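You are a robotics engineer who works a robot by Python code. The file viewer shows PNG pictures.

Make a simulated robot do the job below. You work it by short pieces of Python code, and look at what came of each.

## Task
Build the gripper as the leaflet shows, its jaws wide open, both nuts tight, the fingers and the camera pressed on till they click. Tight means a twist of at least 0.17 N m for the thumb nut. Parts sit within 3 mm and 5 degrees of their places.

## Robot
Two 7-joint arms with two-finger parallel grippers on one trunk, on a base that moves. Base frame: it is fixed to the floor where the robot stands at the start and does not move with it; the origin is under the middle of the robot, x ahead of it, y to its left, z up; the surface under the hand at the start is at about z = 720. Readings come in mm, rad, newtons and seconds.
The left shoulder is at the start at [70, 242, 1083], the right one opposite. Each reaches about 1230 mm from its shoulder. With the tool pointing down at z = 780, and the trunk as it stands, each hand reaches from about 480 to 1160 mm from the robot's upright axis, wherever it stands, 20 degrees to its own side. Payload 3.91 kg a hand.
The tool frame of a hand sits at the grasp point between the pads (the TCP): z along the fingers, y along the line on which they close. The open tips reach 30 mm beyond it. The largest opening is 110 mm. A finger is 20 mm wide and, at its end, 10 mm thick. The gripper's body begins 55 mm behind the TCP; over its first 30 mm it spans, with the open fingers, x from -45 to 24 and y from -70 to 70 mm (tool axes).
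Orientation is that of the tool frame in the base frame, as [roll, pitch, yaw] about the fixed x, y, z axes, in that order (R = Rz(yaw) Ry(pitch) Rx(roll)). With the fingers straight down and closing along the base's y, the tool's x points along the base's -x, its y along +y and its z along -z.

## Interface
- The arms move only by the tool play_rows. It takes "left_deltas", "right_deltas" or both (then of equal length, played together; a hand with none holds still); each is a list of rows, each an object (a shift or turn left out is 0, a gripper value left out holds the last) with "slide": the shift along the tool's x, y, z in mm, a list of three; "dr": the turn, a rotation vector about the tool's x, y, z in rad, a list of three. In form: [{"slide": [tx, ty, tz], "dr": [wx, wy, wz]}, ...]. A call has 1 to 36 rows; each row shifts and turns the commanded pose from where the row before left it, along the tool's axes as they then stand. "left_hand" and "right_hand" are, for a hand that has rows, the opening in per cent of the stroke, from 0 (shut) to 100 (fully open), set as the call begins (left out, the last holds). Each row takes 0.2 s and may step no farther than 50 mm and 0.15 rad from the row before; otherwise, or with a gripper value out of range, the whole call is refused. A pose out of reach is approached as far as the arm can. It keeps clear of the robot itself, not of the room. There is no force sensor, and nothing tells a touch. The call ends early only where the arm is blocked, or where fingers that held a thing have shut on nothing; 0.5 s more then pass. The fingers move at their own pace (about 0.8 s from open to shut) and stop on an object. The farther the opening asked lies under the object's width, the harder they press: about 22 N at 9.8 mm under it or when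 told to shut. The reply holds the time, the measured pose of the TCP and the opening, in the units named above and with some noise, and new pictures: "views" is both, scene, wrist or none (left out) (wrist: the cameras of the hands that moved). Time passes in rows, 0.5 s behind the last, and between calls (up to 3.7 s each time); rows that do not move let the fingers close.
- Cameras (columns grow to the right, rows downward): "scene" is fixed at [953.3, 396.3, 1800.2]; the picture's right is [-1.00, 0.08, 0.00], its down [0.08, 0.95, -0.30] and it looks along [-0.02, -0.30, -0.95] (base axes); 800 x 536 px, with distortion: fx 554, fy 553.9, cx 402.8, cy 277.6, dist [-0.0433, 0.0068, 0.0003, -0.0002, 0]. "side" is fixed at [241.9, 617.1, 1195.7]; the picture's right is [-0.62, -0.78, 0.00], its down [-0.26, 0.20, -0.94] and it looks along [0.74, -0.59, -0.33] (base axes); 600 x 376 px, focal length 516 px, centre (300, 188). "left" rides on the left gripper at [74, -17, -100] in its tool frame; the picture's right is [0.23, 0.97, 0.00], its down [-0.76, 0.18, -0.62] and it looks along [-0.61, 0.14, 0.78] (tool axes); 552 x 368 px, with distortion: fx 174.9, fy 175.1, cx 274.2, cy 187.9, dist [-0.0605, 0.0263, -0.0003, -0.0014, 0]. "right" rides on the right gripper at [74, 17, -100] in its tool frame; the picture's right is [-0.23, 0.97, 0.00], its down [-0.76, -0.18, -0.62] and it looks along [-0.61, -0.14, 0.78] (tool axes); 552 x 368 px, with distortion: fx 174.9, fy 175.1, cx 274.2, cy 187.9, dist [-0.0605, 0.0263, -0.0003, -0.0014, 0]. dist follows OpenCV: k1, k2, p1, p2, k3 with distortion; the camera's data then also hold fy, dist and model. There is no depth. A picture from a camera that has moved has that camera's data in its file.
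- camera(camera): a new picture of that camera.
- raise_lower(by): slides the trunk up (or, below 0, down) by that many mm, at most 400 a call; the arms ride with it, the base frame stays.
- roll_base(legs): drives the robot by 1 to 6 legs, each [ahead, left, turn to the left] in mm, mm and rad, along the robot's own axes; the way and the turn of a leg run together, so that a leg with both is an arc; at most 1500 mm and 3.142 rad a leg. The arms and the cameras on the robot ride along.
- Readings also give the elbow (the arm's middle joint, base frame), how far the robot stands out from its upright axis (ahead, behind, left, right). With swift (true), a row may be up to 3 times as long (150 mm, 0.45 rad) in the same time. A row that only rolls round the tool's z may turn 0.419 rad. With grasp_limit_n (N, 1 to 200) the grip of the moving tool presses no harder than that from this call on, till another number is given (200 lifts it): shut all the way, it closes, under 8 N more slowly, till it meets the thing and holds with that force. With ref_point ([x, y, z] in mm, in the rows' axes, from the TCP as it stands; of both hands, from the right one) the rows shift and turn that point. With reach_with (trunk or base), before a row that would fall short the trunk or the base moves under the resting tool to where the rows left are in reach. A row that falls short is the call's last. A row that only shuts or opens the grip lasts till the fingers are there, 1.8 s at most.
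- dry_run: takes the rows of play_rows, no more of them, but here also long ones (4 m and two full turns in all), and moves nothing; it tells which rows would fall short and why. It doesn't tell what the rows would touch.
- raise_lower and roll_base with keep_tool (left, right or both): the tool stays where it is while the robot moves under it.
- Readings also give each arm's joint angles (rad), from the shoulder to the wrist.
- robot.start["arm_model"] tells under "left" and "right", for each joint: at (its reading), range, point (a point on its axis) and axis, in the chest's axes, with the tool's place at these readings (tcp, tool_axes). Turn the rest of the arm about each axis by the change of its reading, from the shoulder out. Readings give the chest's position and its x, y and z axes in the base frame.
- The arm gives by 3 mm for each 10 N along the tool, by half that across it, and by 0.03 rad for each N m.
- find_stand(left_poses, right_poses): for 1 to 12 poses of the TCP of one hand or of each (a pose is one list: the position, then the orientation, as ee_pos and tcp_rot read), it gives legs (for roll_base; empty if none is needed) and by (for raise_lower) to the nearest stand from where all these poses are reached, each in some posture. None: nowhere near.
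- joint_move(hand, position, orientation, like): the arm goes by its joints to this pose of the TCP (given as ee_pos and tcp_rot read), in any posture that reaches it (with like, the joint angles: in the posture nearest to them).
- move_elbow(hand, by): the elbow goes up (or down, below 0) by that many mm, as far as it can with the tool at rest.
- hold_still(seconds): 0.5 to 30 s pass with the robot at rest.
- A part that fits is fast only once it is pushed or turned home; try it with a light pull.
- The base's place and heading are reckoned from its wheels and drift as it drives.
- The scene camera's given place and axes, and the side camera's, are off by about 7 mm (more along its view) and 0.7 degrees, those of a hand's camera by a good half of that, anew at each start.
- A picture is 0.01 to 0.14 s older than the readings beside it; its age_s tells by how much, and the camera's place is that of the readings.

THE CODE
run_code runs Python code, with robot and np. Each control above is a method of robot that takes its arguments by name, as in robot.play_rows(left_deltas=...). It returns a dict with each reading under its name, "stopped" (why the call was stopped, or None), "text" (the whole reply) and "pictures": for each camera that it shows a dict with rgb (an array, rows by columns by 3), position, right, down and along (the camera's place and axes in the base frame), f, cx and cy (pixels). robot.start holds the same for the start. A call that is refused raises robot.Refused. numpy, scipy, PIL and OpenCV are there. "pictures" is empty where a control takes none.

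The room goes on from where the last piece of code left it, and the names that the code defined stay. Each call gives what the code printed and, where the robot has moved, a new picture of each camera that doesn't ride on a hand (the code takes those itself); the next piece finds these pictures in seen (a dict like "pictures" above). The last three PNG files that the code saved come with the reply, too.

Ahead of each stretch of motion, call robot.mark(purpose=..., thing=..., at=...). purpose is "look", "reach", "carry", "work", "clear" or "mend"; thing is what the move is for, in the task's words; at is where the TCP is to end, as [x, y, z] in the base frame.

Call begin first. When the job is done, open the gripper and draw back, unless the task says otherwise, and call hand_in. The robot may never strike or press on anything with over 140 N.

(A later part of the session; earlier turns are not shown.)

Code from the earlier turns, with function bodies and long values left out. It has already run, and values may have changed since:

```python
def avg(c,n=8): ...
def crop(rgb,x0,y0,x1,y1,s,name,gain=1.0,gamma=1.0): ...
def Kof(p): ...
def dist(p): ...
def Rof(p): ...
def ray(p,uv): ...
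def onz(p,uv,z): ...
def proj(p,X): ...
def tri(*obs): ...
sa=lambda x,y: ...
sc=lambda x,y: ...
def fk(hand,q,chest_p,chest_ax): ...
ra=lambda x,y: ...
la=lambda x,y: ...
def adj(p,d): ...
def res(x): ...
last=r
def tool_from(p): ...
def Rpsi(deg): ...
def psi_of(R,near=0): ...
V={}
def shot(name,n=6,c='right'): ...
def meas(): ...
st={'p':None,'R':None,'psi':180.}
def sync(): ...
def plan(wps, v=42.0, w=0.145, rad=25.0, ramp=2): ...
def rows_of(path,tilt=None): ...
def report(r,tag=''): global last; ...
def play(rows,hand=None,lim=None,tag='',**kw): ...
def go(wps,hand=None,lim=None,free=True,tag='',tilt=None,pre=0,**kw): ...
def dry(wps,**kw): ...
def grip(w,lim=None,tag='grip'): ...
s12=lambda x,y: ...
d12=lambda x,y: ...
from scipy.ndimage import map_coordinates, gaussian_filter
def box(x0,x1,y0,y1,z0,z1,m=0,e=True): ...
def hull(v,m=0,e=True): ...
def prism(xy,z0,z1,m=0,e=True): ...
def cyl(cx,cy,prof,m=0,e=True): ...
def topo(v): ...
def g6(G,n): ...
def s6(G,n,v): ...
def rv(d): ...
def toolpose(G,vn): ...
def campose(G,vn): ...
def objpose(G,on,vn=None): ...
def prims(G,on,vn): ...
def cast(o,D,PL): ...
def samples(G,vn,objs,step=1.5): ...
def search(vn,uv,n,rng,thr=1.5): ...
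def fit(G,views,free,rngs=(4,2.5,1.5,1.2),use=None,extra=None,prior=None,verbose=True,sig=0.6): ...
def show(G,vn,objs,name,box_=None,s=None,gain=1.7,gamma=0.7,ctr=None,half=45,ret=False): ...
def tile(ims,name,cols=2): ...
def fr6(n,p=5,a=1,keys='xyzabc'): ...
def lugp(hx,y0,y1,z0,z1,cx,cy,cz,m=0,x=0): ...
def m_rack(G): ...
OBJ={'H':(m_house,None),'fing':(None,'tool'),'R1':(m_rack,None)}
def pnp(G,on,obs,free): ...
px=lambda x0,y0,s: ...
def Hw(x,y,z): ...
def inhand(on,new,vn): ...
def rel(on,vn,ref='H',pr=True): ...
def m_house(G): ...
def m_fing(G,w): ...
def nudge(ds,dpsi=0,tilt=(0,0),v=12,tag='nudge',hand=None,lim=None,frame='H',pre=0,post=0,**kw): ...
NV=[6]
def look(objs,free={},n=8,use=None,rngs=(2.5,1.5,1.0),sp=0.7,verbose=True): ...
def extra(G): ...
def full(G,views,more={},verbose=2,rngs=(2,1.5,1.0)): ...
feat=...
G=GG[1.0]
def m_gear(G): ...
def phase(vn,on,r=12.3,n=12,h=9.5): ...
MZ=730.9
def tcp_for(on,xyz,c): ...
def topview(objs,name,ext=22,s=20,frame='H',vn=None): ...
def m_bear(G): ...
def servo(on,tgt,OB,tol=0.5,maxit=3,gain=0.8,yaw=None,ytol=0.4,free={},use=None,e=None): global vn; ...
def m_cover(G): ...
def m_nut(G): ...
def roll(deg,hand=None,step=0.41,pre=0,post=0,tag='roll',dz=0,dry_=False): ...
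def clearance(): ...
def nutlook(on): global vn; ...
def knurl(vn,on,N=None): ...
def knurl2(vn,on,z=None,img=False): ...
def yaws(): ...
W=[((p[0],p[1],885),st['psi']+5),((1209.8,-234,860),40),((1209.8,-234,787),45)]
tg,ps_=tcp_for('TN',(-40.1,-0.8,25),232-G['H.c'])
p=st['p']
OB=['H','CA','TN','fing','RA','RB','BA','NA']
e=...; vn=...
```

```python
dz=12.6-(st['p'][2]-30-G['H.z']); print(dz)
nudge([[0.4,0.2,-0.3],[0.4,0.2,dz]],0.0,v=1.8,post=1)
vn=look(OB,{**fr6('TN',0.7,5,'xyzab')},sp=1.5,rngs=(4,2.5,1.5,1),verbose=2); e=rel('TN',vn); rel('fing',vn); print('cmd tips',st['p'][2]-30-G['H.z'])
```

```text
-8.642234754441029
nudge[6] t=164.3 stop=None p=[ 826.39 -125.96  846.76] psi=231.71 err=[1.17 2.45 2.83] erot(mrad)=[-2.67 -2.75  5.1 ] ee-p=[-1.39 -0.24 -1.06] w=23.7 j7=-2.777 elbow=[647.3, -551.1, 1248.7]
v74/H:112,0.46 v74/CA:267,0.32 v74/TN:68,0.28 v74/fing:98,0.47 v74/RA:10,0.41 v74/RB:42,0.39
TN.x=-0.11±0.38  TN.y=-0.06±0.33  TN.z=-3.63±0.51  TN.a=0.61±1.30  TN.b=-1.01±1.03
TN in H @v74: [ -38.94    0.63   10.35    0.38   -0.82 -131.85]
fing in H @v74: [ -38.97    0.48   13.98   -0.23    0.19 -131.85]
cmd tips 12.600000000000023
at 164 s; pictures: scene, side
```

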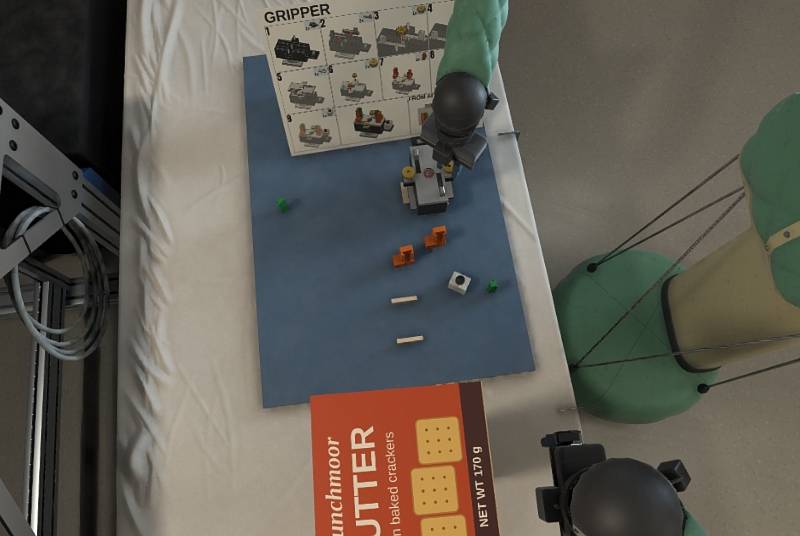

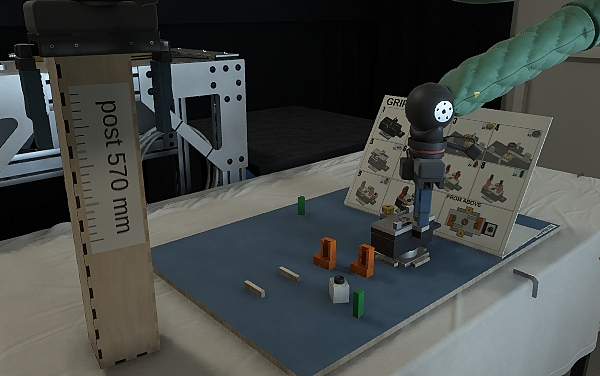

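```python
robot.mark(purpose="work",thing="second thumb nut (screw it tight)",at=[float(x) for x in Hw(-40.1,0,41.2)])
OBJ['NB']=(m_nut,'H'); s6(G,'NB',[-40.1,0,10.3,0,0,0]); OB=['H','CA','NB','fing','RA','RB','BA','NA']; G['NA.z']=7.3
def nutlook(on,z):
    global vn
    G[on+'.x']=-39.9; G[on+'.y']=0.1; G[on+'.z']=z
    vn=look(OB,{on+'.z':1.5,on+'.x':.15,on+'.y':.15},sp=1.5,rngs=(4,2.5,1.5,1),verbose=False); f=rel('fing',vn,pr=False)
    print('   nut',g6(G,on)[:3],'tips',f[:3],'twist lag deg %.2f'%((f[5]+G['H.c']-st['psi']+180)%360-180),'knurl',*knurl2(vn,on,z),'clear %.0f'%clearance())
roll(326,dry_=True)
roll(326,tag='stroke1'); nutlook('NB',10.3)
roll(-333,dry_=True)
roll(-333,hand=32,pre=2,tag='back'); nutlook('NB',10.3)
assert rel('fing',vn,pr=False)[2]>9
roll(333,hand=0,pre=2,tag='stroke2'); nutlook('NB',9.5)
show(G,vn,OB,'a.png',(170,40,390,225),4,gain=1.5)
```

```text
every row is in reach
stroke1 t=167.7 stop=None p=[ 827.71 -126.15  844.81] psi=-94.17 err=[2.49 2.26 0.89] erot(mrad)=[ 1.71 -1.15  2.9 ] ee-p=[-2.41 -0.45  1.29] w=23.7 j7=2.8 elbow=[589.6, -566.5, 1118.5]
   nut [-39.65   0.07  11.42] tips [-39.     0.63  13.14] twist lag deg 0.03 knurl 0.013 1.2 -2.8 clear 112
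every row is in reach
back t=172.0 stop=None p=[ 825.34 -126.61  842.26] psi=238.97 err=[ 0.12  1.81 -1.67] erot(mrad)=[-1.38 -3.81  0.46] ee-p=[ 0.26  1.01 -0.46] w=32.5 j7=-2.899 elbow=[646.4, -551.9, 1251.5]
   nut [-39.75   0.04  11.27] tips [-39.08   0.29   9.79] twist lag deg -0.37 knurl 0.037 -3.4 -4.7 clear 173
stroke2 t=176.6 stop=None p=[ 825.22 -125.38  841.58] psi=-94.44 err=[-0.    3.03 -2.34] erot(mrad)=[ 1.1  -4.89  7.65] ee-p=[ 0.08 -1.02  0.02] w=23.5 j7=2.806 elbow=[585.7, -568.1, 1116.5]
   nut [-39.66   0.04   9.89] tips [-38.95   0.99   9.21] twist lag deg -0.63 knurl 0.01 -3.7 6.6 clear 110
a.png v77 origin 170 40 scale 4
at 177 s; pictures: scene, side, a.png
```

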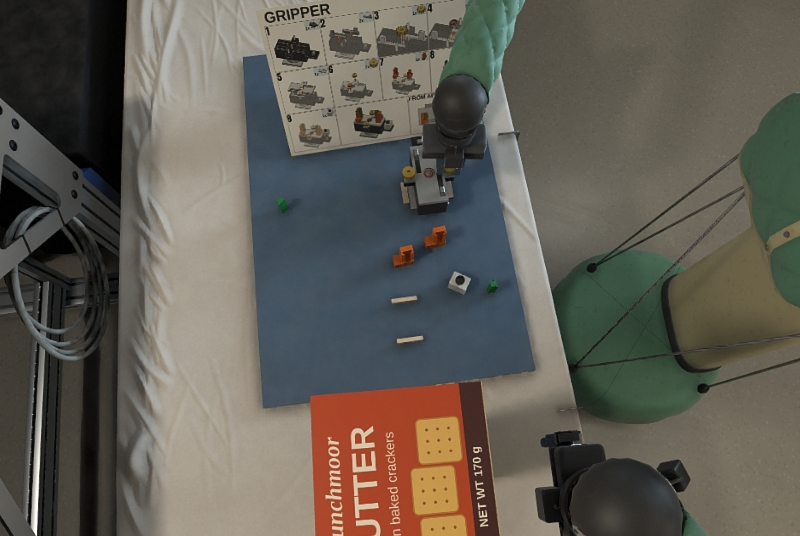

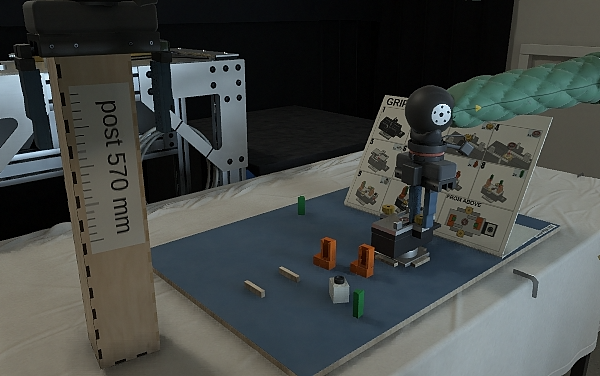

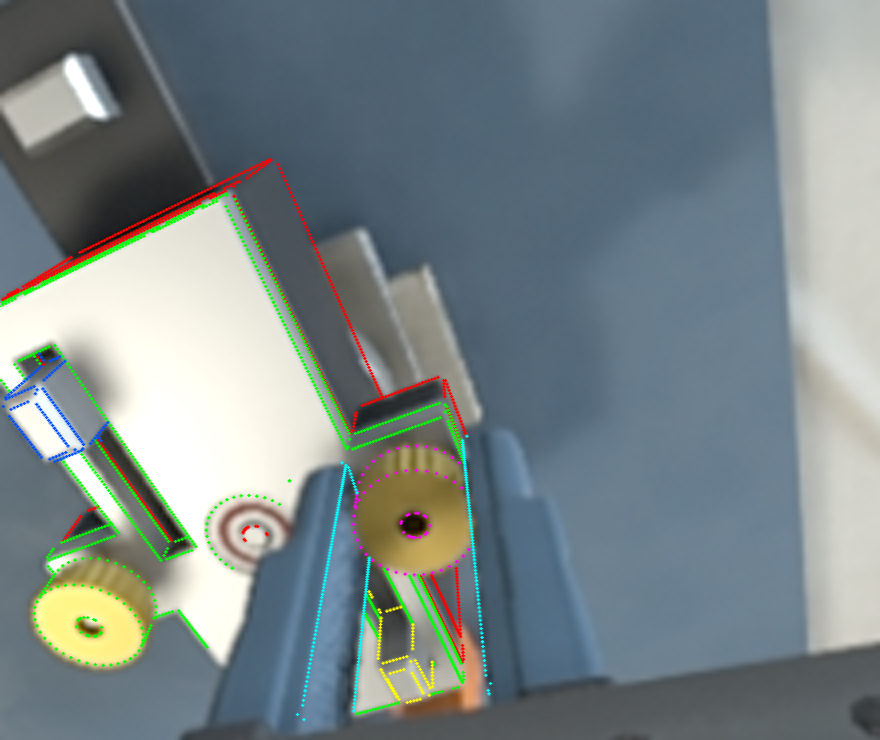

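```python
roll(-333,hand=32,pre=1,dz=1.5,tag='back'); nutlook('NB',9.5)
roll(333,hand=0,pre=2,tag='stroke3'); nutlook('NB',8.6)
roll(-333,hand=32,pre=2,tag='back'); nutlook('NB',8.6)
roll(328,hand=0,pre=2,tag='stroke4'); nutlook('NB',7.7); y0=yaws()
roll(6,step=0.02,tag='snug'); nutlook('NB',7.7); y1=yaws(); print(y1-y0)
```

```text
back t=180.7 stop=None p=[ 825.83 -125.81  844.15] psi=238.69 err=[ 0.61  2.61 -1.27] erot(mrad)=[-2.45 -3.94  5.46] ee-p=[-1.03 -0.39  1.45] w=32.2 j7=-2.897 elbow=[648.5, -551.9, 1246.5]
   nut [-39.77   0.06  10.61] tips [-39.62   0.09  12.27] twist lag deg -0.52 knurl 0.043 -5.7 -7.2 clear 172
stroke3 t=185.1 stop=None p=[ 825.   -127.7   844.91] psi=-94.50 err=[-0.22  0.71 -0.51] erot(mrad)=[ 1.15 -3.97  8.78] ee-p=[-1.    0.6  -0.81] w=23.8 j7=2.806 elbow=[588.5, -566.4, 1120.2]
   nut [-39.68   0.05   9.  ] tips [-39.18  -0.49  11.86] twist lag deg -0.61 knurl 0.008 -4.6 5.8 clear 113
back t=189.5 stop=None p=[ 827.13 -126.86  844.33] psi=238.87 err=[ 1.91  1.55 -1.09] erot(mrad)=[-3.67 -5.3   2.32] ee-p=[-0.83 -0.54  0.07] w=31.5 j7=-2.901 elbow=[646.1, -548.2, 1247.7]
   nut [-39.74  -0.     9.55] tips [-38.32  -0.08  12.56] twist lag deg -0.55 knurl 0.034 -6.7 6.7 clear 173
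stroke4 t=193.7 stop=None p=[ 825.94 -126.81  843.15] psi=-89.29 err=[ 0.72  1.6  -2.28] erot(mrad)=[0.5  2.18 5.09] ee-p=[-0.84  0.71  1.25] w=23.7 j7=2.721 elbow=[588.0, -563.6, 1122.1]
   nut [-39.71   0.11   8.77] tips [-39.04   0.38  11.8 ] twist lag deg 0.10 knurl 0.018 -4.3 -3.2 clear 114
snug t=195.3 stop=None p=[ 825.39 -126.09  844.51] psi=-94.97 err=[ 0.17  2.32 -0.92] erot(mrad)=[-1.35  2.3  -0.56] ee-p=[-0.29  0.09 -0.11] w=23.7 j7=2.819 elbow=[589.5, -566.1, 1120.2]
   nut [-39.72   0.07   8.39] tips [-39.07   0.16  11.66] twist lag deg -0.04 knurl 0.014 -3.0 6.9 clear 113
[-6.14 -5.68 -5.79 -5.61]
at 195 s; pictures: scene, side
```

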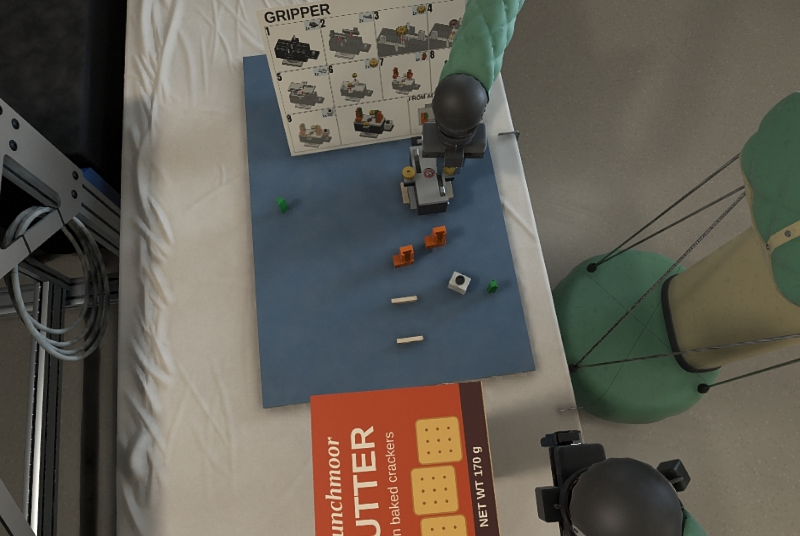

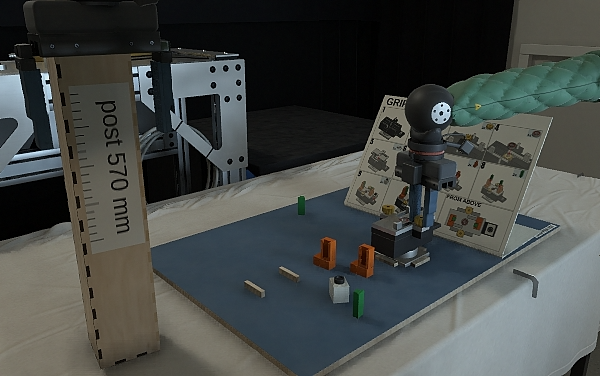

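```python
roll(-330,hand=32,pre=2,tag='back'); nutlook('NB',7.6)
roll(127.5,hand=0,pre=2,tag='stroke5',step=0.35); nutlook('NB',7.4); y0=yaws()
roll(6,step=0.02,tag='snug'); nutlook('NB',7.4); y1=yaws(); print(y1-y0)
tile([knurl2(v,'NB',7.4,True) for v in [f'v{NV[0]-k}' for k in(2,1,0)]],'a.png',1)
```

```text
back t=199.8 stop=None p=[ 826.49 -126.72  845.03] psi=234.95 err=[ 1.27  1.69 -0.4 ] erot(mrad)=[-4.96 -4.2   0.78] ee-p=[-1.09  0.62 -0.83] w=31.4 j7=-2.833 elbow=[648.7, -551.4, 1249.5]
   nut [-39.81   0.09   8.87] tips [-39.19   0.11  11.81] twist lag deg -0.33 knurl 0.031 -4.3 5.4 clear 173
stroke5 t=202.4 stop=None p=[ 826.41 -127.74  843.83] psi=107.21 err=[ 1.19  0.68 -1.6 ] erot(mrad)=[-0.24 -0.4   5.02] ee-p=[-0.91  1.44  0.27] w=23.6 j7=-0.639 elbow=[628.0, -561.8, 1203.5]
   nut [-39.76   0.04  10.74] tips [-38.98  -2.39  11.24] twist lag deg -0.35 knurl 0.011 -4.8 -2.6 clear 149
snug t=204.1 stop=None p=[ 825.33 -128.43  843.75] psi=101.61 err=[ 0.11 -0.01 -1.67] erot(mrad)=[ 2.23 -0.14 -1.85] ee-p=[-0.03  2.43  0.25] w=23.6 j7=-0.545 elbow=[626.0, -561.0, 1197.8]
   nut [-39.83   0.04  10.57] tips [-39.18  -2.21  11.47] twist lag deg 0.04 knurl 0.009 -3.9 -7.4 clear 147
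[-5.61 -5.61 -5.44 -5.39]
at 204 s; pictures: scene, side, a.png
```

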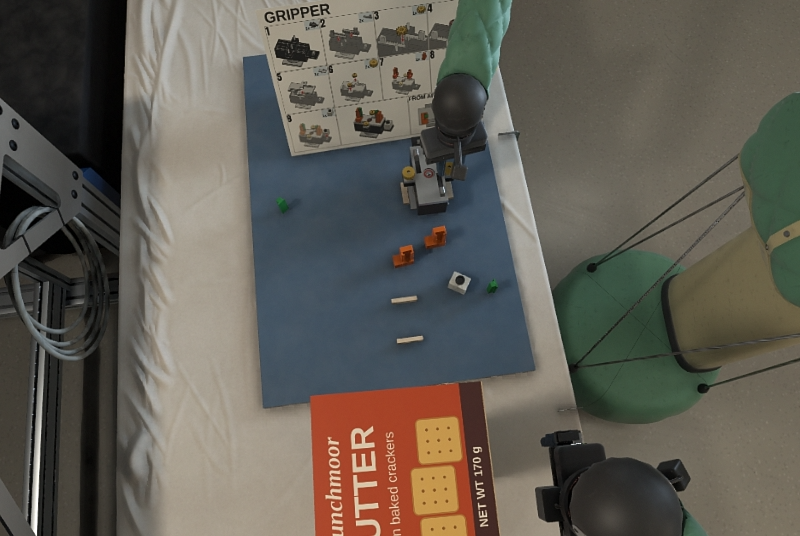

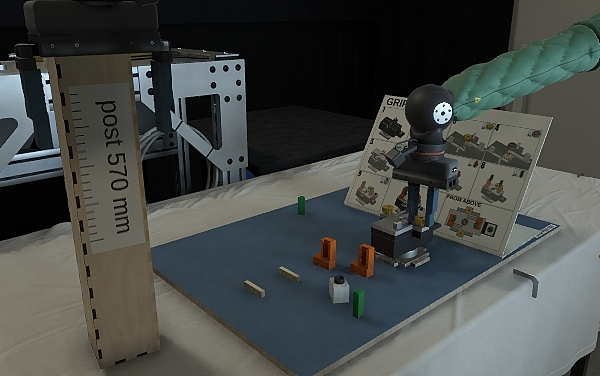

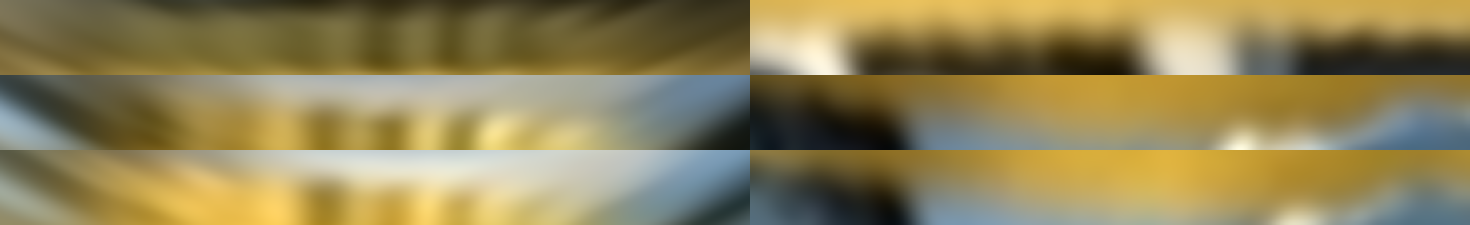

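```python
shot('dd',10,'side'); V['dd']['with']=vn; G['NB.z']=7.3
tile([show(G,vn,OB,'',(230,60,400,225),5,gain=1.5,ret=True),show(G,'dd',OB,'',ctr='CA',half=36,s=12,ret=True)],'a.png')
```

```text
at 204 s; pictures: a.png
```

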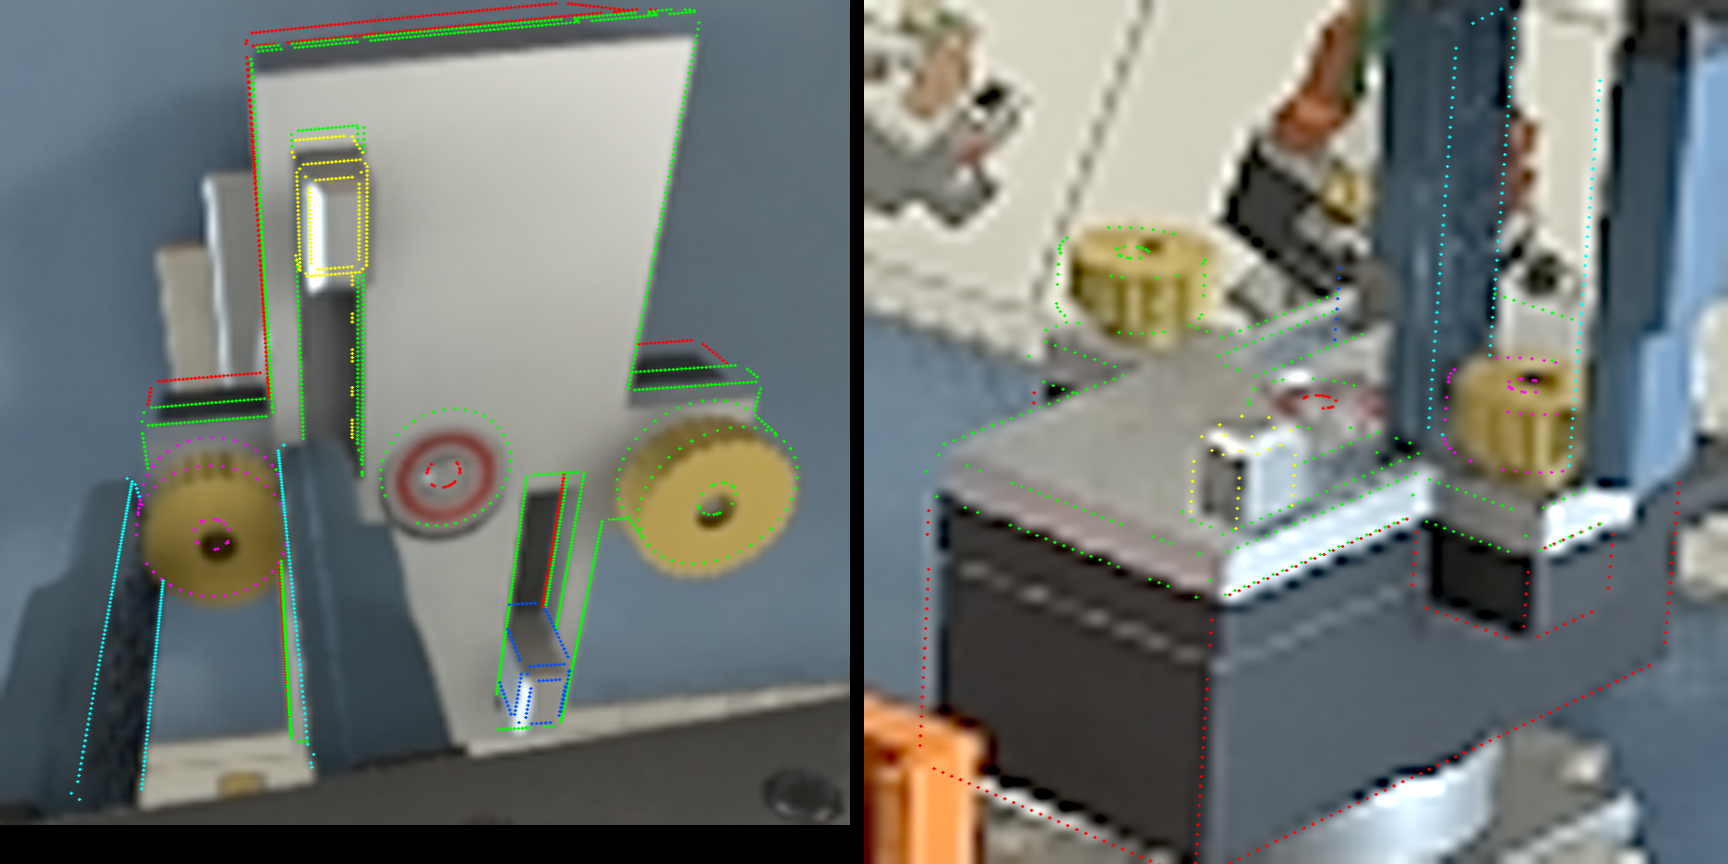

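```python
def coarse(G,vn,objs,use,R=4,key=None):
    """shift the view (or a thing) in x,y to where the model's edges meet the most gradient"""
    key=key or vn; S,uv,n=samples(G,vn,objs,2.0); k=[i for i,s in enumerate(S) if s[0] in use]; pv={on:prims(G,on,vn) for on in use}
    X=np.array([pv[S[i][0]][S[i][1]]['v'][S[i][2]]*(1-S[i][4])+pv[S[i][0]][S[i][1]]['v'][S[i][3]]*S[i][4] for i in k]); n=n[k]; c=campose(G,vn); F=feat(vn); best=(-1,)
    for dx in np.arange(-R,R+.1,.5):
        for dy in np.arange(-R,R+.1,.5):
            u=proj(c,X+[dx,dy,0]); g=np.sqrt(sum((map_coordinates(F[j],(u+n*.7)[:,::-1].T,order=1)-map_coordinates(F[j],(u-n*.7)[:,::-1].T,order=1))**2 for j in range(3)))
            best=max(best,(np.sqrt(g).mean(),dx,dy))
    sg=-1 if key==vn else 1; G[key+'.x']=G.get(key+'.x',0)+sg*best[1]; G[key+'.y']=G.get(key+'.y',0)+sg*best[2]; return best
def look(objs,free={},n=8,use=None,rngs=(2,1.5,1.0),sp=1.5,verbose=True,anchor=None):
    NV[0]+=1; vn=f'v{NV[0]}'; shot(vn,n); anchor=anchor or [o for o in objs if OBJ[o][1]!='tool' and not any(k.startswith(o+'.') and OBJ[o][1] is None for k in free)]
    if anchor: coarse(G,vn,objs,anchor)
    fit(G,{vn:objs},{**fr6(vn,sp,0.08),vn+'.c':.3,**free},rngs=rngs,use=use,verbose=verbose,prior=fr6(vn,0,0)); return vn
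for v in [f'v{NV[0]-k}' for k in(3,2,1,0)]:
    s6(G,v,np.zeros(6)); print(coarse(G,v,OB,['H','CA','NA'])); s6(G,'NB',[-40.1,0,7.5,0,0,0]); s6(G,'NA',[40.1,0,7.3,0,0,0])
    fit(G,{v:OB},{**fr6(v,1.5,.08),v+'.c':.3,'NA.z':2,'NB.z':2,**fr6('CA',.3,.3,'xyc'),**fr6('RA',.5,.3,'xy'),**fr6('RB',.5,.3,'xy')},rngs=(2,1.5,1),prior=fr6(v,0,0))
g=dict(G); fit(g,{'dd':OB},{**fr6('H',2,.5,'xyc'),'NA.z':2,'NB.z':2},rngs=(2,1.5,1),use=['H','CA','NA','NB','RA'])
```

```text
(np.float64(7.135667585794217), np.float64(0.0), np.float64(0.0))
v82/H:195,0.44 v82/CA:452,0.34 v82/NB:59,0.37 v82/fing:106,0.34 v82/RA:50,0.33 v82/RB:58,0.34 v82/NA:71,0.20
v82.x=0.54±0.09  v82.y=-0.32±0.12  v82.z=-1.09±0.16  v82.a=-0.08±0.07  v82.b=0.01±0.07  v82.c=0.24±0.08  NA.z=7.72±0.18  NB.z=7.69±0.29  CA.x=-0.06±0.08  CA.y=-0.24±0.08  CA.c=0.31±0.10  RA.x=-19.13±0.16  RA.y=44.79±0.26  RB.x=19.54±0.15  RB.y=-43.19±0.13
(np.float64(7.372664441078618), np.float64(1.5), np.float64(0.0))
v83/H:99,0.34 v83/CA:315,0.30 v83/NB:74,0.26 v83/fing:101,0.45 v83/RA:32,0.41 v83/RB:47,0.38
v83.x=-0.75±0.13  v83.y=0.38±0.13  v83.z=-1.80±0.21  v83.a=0.02±0.07  v83.b=0.05±0.07  v83.c=-0.21±0.14  NA.z=7.30±2.00  NB.z=8.33±0.28  CA.x=-0.32±0.12  CA.y=0.14±0.13  CA.c=0.40±0.15  RA.x=-19.72±0.25  RA.y=44.69±0.27  RB.x=19.32±0.20  RB.y=-42.79±0.20
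(np.float64(5.662046643968078), np.float64(1.0), np.float64(-2.5))
v84/H:154,0.34 v84/CA:472,0.35 v84/NB:65,0.33 v84/fing:111,0.33 v84/RA:99,0.42 v84/RB:50,0.29 v84/NA:75,0.22
v84.x=-0.88±0.08  v84.y=1.63±0.12  v84.z=-1.48±0.15  v84.a=-0.01±0.06  v84.b=-0.05±0.07  v84.c=0.08±0.08  NA.z=7.03±0.19  NB.z=7.22±0.27  CA.x=-0.62±0.08  CA.y=-0.17±0.08  CA.c=0.06±0.10  RA.x=-19.24±0.11  RA.y=44.96±0.14  RB.x=19.08±0.14  RB.y=-42.92±0.26
(np.float64(5.742284404899483), np.float64(0.5), np.float64(-3.0))
v85/H:124,0.37 v85/CA:527,0.36 v85/NB:64,0.34 v85/fing:98,0.32 v85/RA:84,0.49 v85/RB:60,0.29 v85/NA:75,0.20
v85.x=0.25±0.09  v85.y=2.50±0.13  v85.z=-1.38±0.15  v85.a=0.04±0.06  v85.b=-0.01±0.07  v85.c=0.09±0.10  NA.z=7.22±0.20  NB.z=6.89±0.28  CA.x=-0.50±0.08  CA.y=-0.14±0.08  CA.c=0.04±0.10  RA.x=-18.99±0.13  RA.y=45.11±0.14  RB.x=19.14±0.13  RB.y=-42.99±0.25
dd/H:117,0.33 dd/CA:130,0.30 dd/NB:40,0.29 dd/RA:19,0.24 dd/NA:29,0.37
H.x=865.26±0.20  H.y=-125.85±0.24  H.c=3.44±0.19  NA.z=7.48±0.37  NB.z=7.92±0.28
at 204 s; pictures: none, as the robot has not moved
```

```python
G['H.y']-=1.7; s6(G,'CA',[-0.4,-0.1,0,0,0,0.1]); G['NA.z']=7.3
for v in('v83','v84','v85'): print(v,*knurl2(v,'NB',7.4))
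def nutlook(on,z):
    global vn
    G[on+'.x']=-40.1; G[on+'.y']=0; G[on+'.z']=z
    vn=look(OB,{on+'.z':1.5,on+'.x':.15,on+'.y':.15},verbose=False); f=rel('fing',vn,pr=False)
    print('   nut',g6(G,on)[:3],'tips',f[:3],'twist lag deg %.2f'%((f[5]+G['H.c']-st['psi']+180)%360-180),'knurl',*knurl2(vn,on,z),'dev',g6(G,vn))
roll(82.5,tag='stroke5',step=0.3); nutlook('NB',7.3); y0=yaws()
roll(6,step=0.02,tag='snug'); nutlook('NB',7.3); y1=yaws(); print(y1-y0)
tile([knurl2(v,'NB',7.3,True) for v in [f'v{NV[0]-k}' for k in(4,3,2,1,0)]],'b.png',1)
```

```text
v83 0.02 2.8 -2.5
v84 0.024 -4.9 -2.6
v85 0.008 6.5 3.2
stroke5 t=205.7 stop=None p=[ 824.35 -125.44  844.67] psi=18.77 err=[-0.88  2.98 -0.76] erot(mrad)=[6.68 2.03 3.97] ee-p=[0.45 0.24 0.23] w=23.7 j7=0.871 elbow=[608.2, -564.0, 1163.1]
   nut [-40.05   0.18   6.28] tips [-40.04   0.26  11.5 ] twist lag deg 0.80 knurl 0.029 5.6 -4.6 dev [ 1.06 -2.16 -1.84  0.03  0.06  1.02]
snug t=207.3 stop=None p=[ 824.71 -125.6   843.72] psi=12.87 err=[-0.51  2.81 -1.7 ] erot(mrad)=[0.89 1.23 2.26] ee-p=[0.19 0.6  1.18] w=23.8 j7=0.974 elbow=[611.7, -566.7, 1163.4]
   nut [-40.04   0.16   6.44] tips [-39.85   0.34  11.46] twist lag deg 0.99 knurl 0.021 -3.6 -4.6 dev [ 0.88 -1.76 -0.94  0.07  0.12  1.12]
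[-5.81 -5.9  -5.96 -5.9 ]
at 207 s; pictures: scene, side, b.png
```

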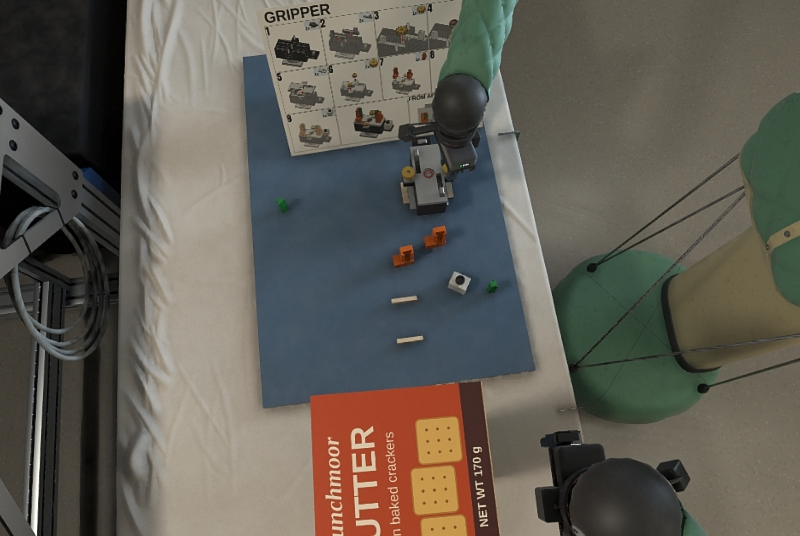

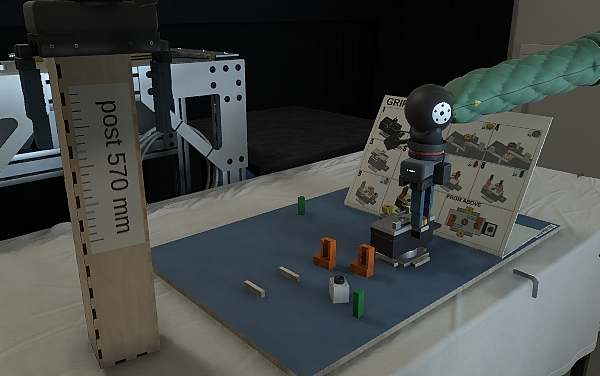

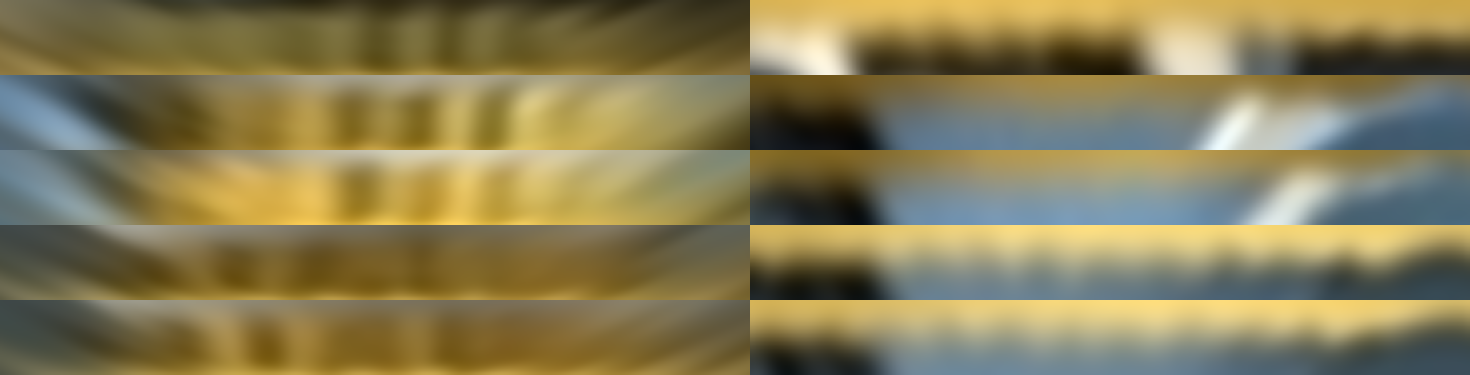

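```python
for k in range(3):
    roll(10,step=0.035,tag='snug'); nutlook('NB',7.3); y1=yaws()
    if y1[1]-st['psi']>0.35: break
robot.mark(purpose="clear",thing="second thumb nut",at=[825,-128,880])
grip(38,tag='open'); nutlook('NB',7.3); y2=yaws(); print('spring-back deg',y2-y1,'=> N m',np.radians(y1-y2)/0.03)
crop(V['v9']['f32'],0,95,175,205,9,'a.png',1.7,0.7); crop(V['d0']['f32'],305,228,385,285,16,'b.png',1.7,0.7)
```

```text
snug t=208.7 stop=None p=[ 824.48 -125.85  843.96] psi=3.01 err=[-0.74  2.56 -1.46] erot(mrad)=[ 5.55 -0.83 -0.1 ] ee-p=[0.42 0.75 0.94] w=23.8 j7=1.141 elbow=[608.9, -565.9, 1160.0]
   nut [-40.03   0.12   6.51] tips [-39.73   0.26  11.6 ] twist lag deg 1.14 knurl 0.021 6.5 -4.3 dev [ 1.3  -1.68 -1.03  0.01  0.13  1.14]
snug t=210.1 stop=None p=[ 824.76 -127.42  844.01] psi=-6.72 err=[-0.46  0.99 -1.42] erot(mrad)=[ 0.94  4.19 -4.91] ee-p=[ 0.14  1.22 -0.01] w=23.5 j7=1.311 elbow=[605.0, -563.4, 1154.7]
   nut [-40.01   0.14   6.37] tips [-39.36   0.24  11.6 ] twist lag deg 0.27 knurl 0.019 2.0 -4.7 dev [ 1.13  0.03 -1.08  0.04 -0.07 -0.01]
snug t=211.6 stop=None p=[ 823.92 -126.57  844.65] psi=-17.16 err=[-1.3   1.85 -0.78] erot(mrad)=[ 0.76 -3.14  2.87] ee-p=[ 0.88  0.57 -0.65] w=24.3 j7=1.489 elbow=[602.5, -568.3, 1154.5]
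   nut [-39.97   0.16   6.65] tips [-39.73   0.37  11.86] twist lag deg -0.06 knurl 0.009 -3.3 -5.4 dev [ 1.83 -0.73 -1.46 -0.   -0.01  0.1 ]
open t=212.6 stop=None p=[ 825.13 -125.32  844.84] psi=-17.14 err=[-0.09  3.09 -0.58] erot(mrad)=[-0.2   4.77  2.4 ] ee-p=[ 0.17 -0.78 -0.64] w=37.7 j7=1.492 elbow=[603.9, -566.3, 1152.4]
   nut [-39.95   0.22   6.57] tips [-38.68   0.71  12.39] twist lag deg -0.48 knurl 0.015 -2.9 -5.4 dev [ 1.43 -1.48 -1.13  0.01 -0.   -0.34]
spring-back deg [-0.41  0.03 -0.11 -0.17] => N m [ 0.24 -0.02  0.07  0.1 ]
at 213 s; pictures: scene, side, a.png, b.png
```

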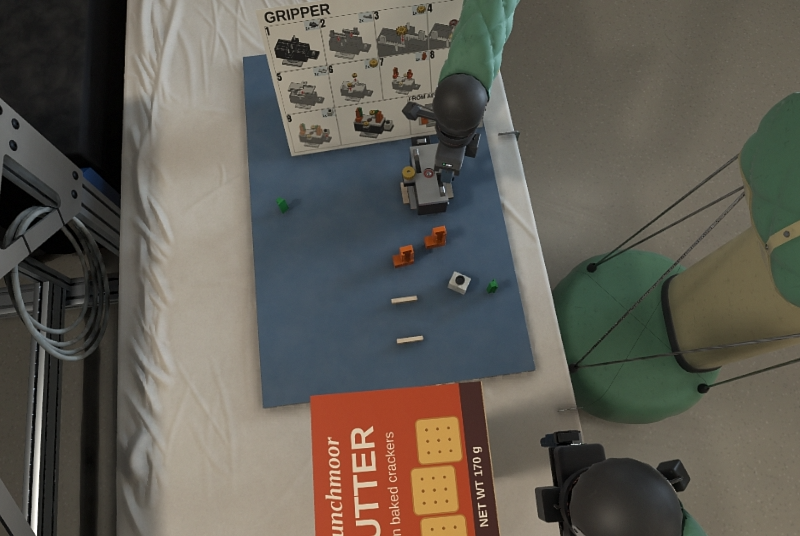

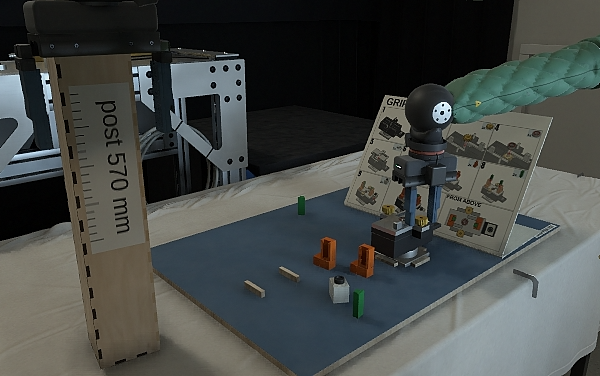

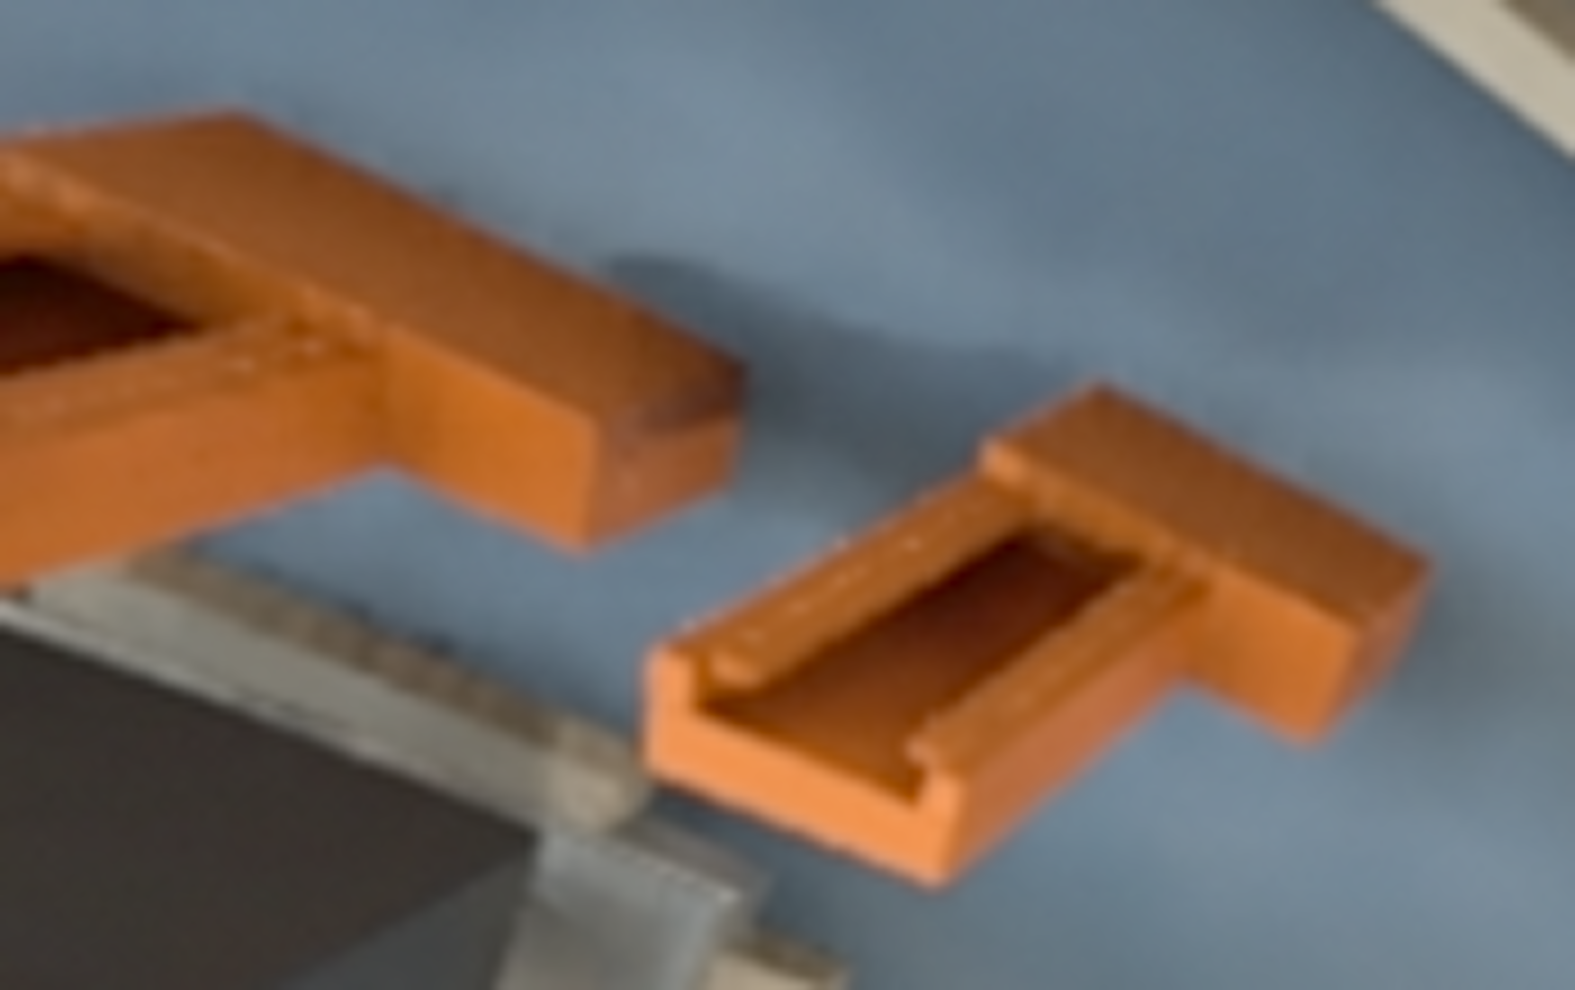

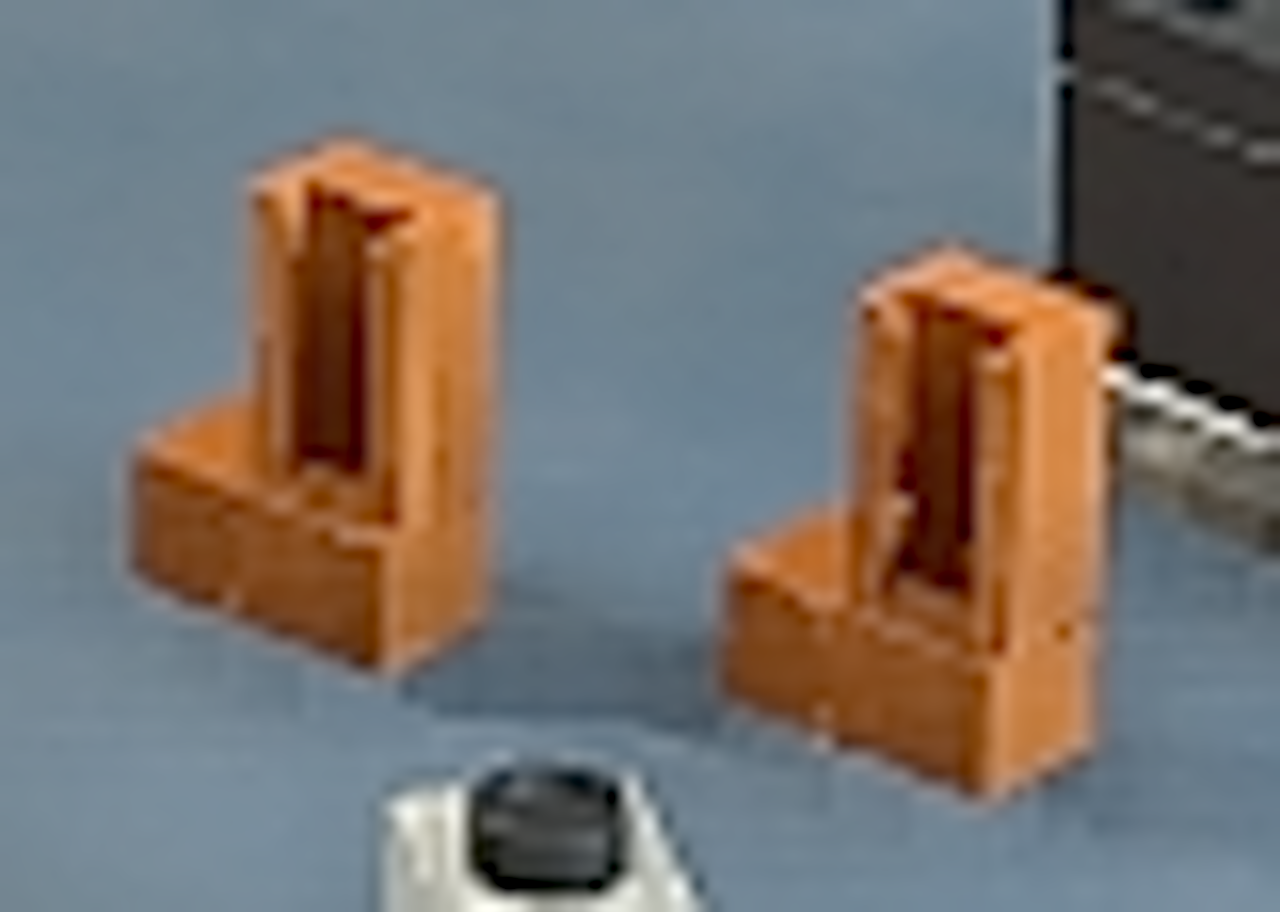

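```python
def m_jaw(G):
    g=lambda k:G['j.'+k]; W=g('W'); hb=g('hb'); h=g('h'); yb=g('yb')
    P_=[box(-W,g('x1'),-yb,yb,0,hb),box(-W,W,g('y0'),g('y1'),hb,h)]
    for s in(1,-1): P_+=[box(s*g('xi'),s*W,g('y1'),g('y3'),hb,h),box(s*g('xl'),s*g('xi'),g('y2'),g('y3'),hb,g('hl'))]
    return P_
G.update({'j.'+k:v for k,v in dict(W=12,x1=28,yb=11,hb=19,h=58,y0=-11,y1=-2,y2=3.5,y3=6.5,xi=8.5,xl=5.5,hl=55).items()})
OBJ['J1']=(m_jaw,None); OBJ['J2']=(m_jaw,None)
d16=px(305,228,16); a9=px(0,95,9)
for n_,c1,c2 in(('J1',(985,800),(718,690)),('J2',(385,678),(128,572))):
    A=onz(campose(G,'d0'),d16(*c1),MZ); B=onz(campose(G,'d0'),d16(*c2),MZ); print(A,B,np.linalg.norm(B-A)); s6(G,n_,[A[0]+13,A[1]-10,MZ,0,0,6])
pnp(G,'J2',[('v9',(-12,11,0),a9(1100,380)),('v9',(28,11,0),a9(1435,565)),('v9',(28,-11,19),a9(1310,748)),('v9',(12,-11,58),a9(940,892)),('v9',(-12,-11,58),a9(645,768)),('d0',(-12,11,0),d16(385,678)),('d0',(-12,-11,58),d16(503,190))],{**fr6('J2',5,5,'xyc'),'j.h':3})
JD={'j.'+k:1 for k in 'W x1 yb hb h y0 y1 y2 y3 xi xl hl'.split()}
JV={'s0':['J1','J2'],'d0':['J1','J2'],'v1':['J1','J2'],'v9':['J1','J2'],'v10':['J1','J2'],'v24':['J1','J2'],'v27':['J1','J2'],'v45':['J2'],'v46':['J2']}
fv={}
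for v in JV:
    if v[0]=='v': fv.update(fr6(v,0.7,.07))
coarse(G,'v24',['J1','J2'],['J1'],6,'J1')
fit(G,JV,{**fr6('J1',3,3,'xyc'),**fr6('J2',3,3,'xyc'),**JD,**fv},rngs=(4,2.5,1.5,1),verbose=2)
tile([show(G,v,['J1','J2'],'',b_,s_,ret=True) for v,b_,s_ in(('v9',(0,95,175,205),5),('v45',(90,0,240,90),6),('v27',(310,90,420,220),4),('d0',(305,228,385,285),9))],'a.png')
```

```text
[839.79  -1.   730.9 ] [878.59   4.73 730.9 ] 39.22309506211396
[905.33  33.91 730.9 ] [945.53  40.48 730.9 ] 40.732399930372225
{'J2.x': 920.85, 'J2.y': 27.09, 'J2.c': 11.39, 'j.h': 58.0} 14.14
s0/J1:85,0.28 s0/J2:87,0.29 d0/J1:118,0.27 d0/J2:121,0.32 v1/J1:102,0.32 v1/J2:122,0.28 v9/J1:254,0.31 v9/J2:293,0.25 v10/J1:126,0.23 v10/J2:393,0.28 v24/J1:131,0.26 v24/J2:110,0.21 v27/J1:133,0.29 v27/J2:108,0.25 v45/J2:376,0.30 v46/J2:433,0.26
J1.x=852.78±0.12  J1.y=-9.10±0.11  J1.c=8.24±0.18  J2.x=919.45±0.12  J2.y=26.21±0.11  J2.c=10.20±0.11  j.W=11.83±0.03  j.x1=26.96±0.06  j.yb=10.46±0.04  j.hb=17.48±0.08  j.h=55.66±0.10  j.y0=-10.25±0.07  j.y1=0.01±0.06  j.y2=4.04±0.08  j.y3=6.52±0.05  j.xi=8.97±0.05  j.xl=6.00±0.03  j.hl=53.63±0.13
at 213 s; pictures: a.png
```

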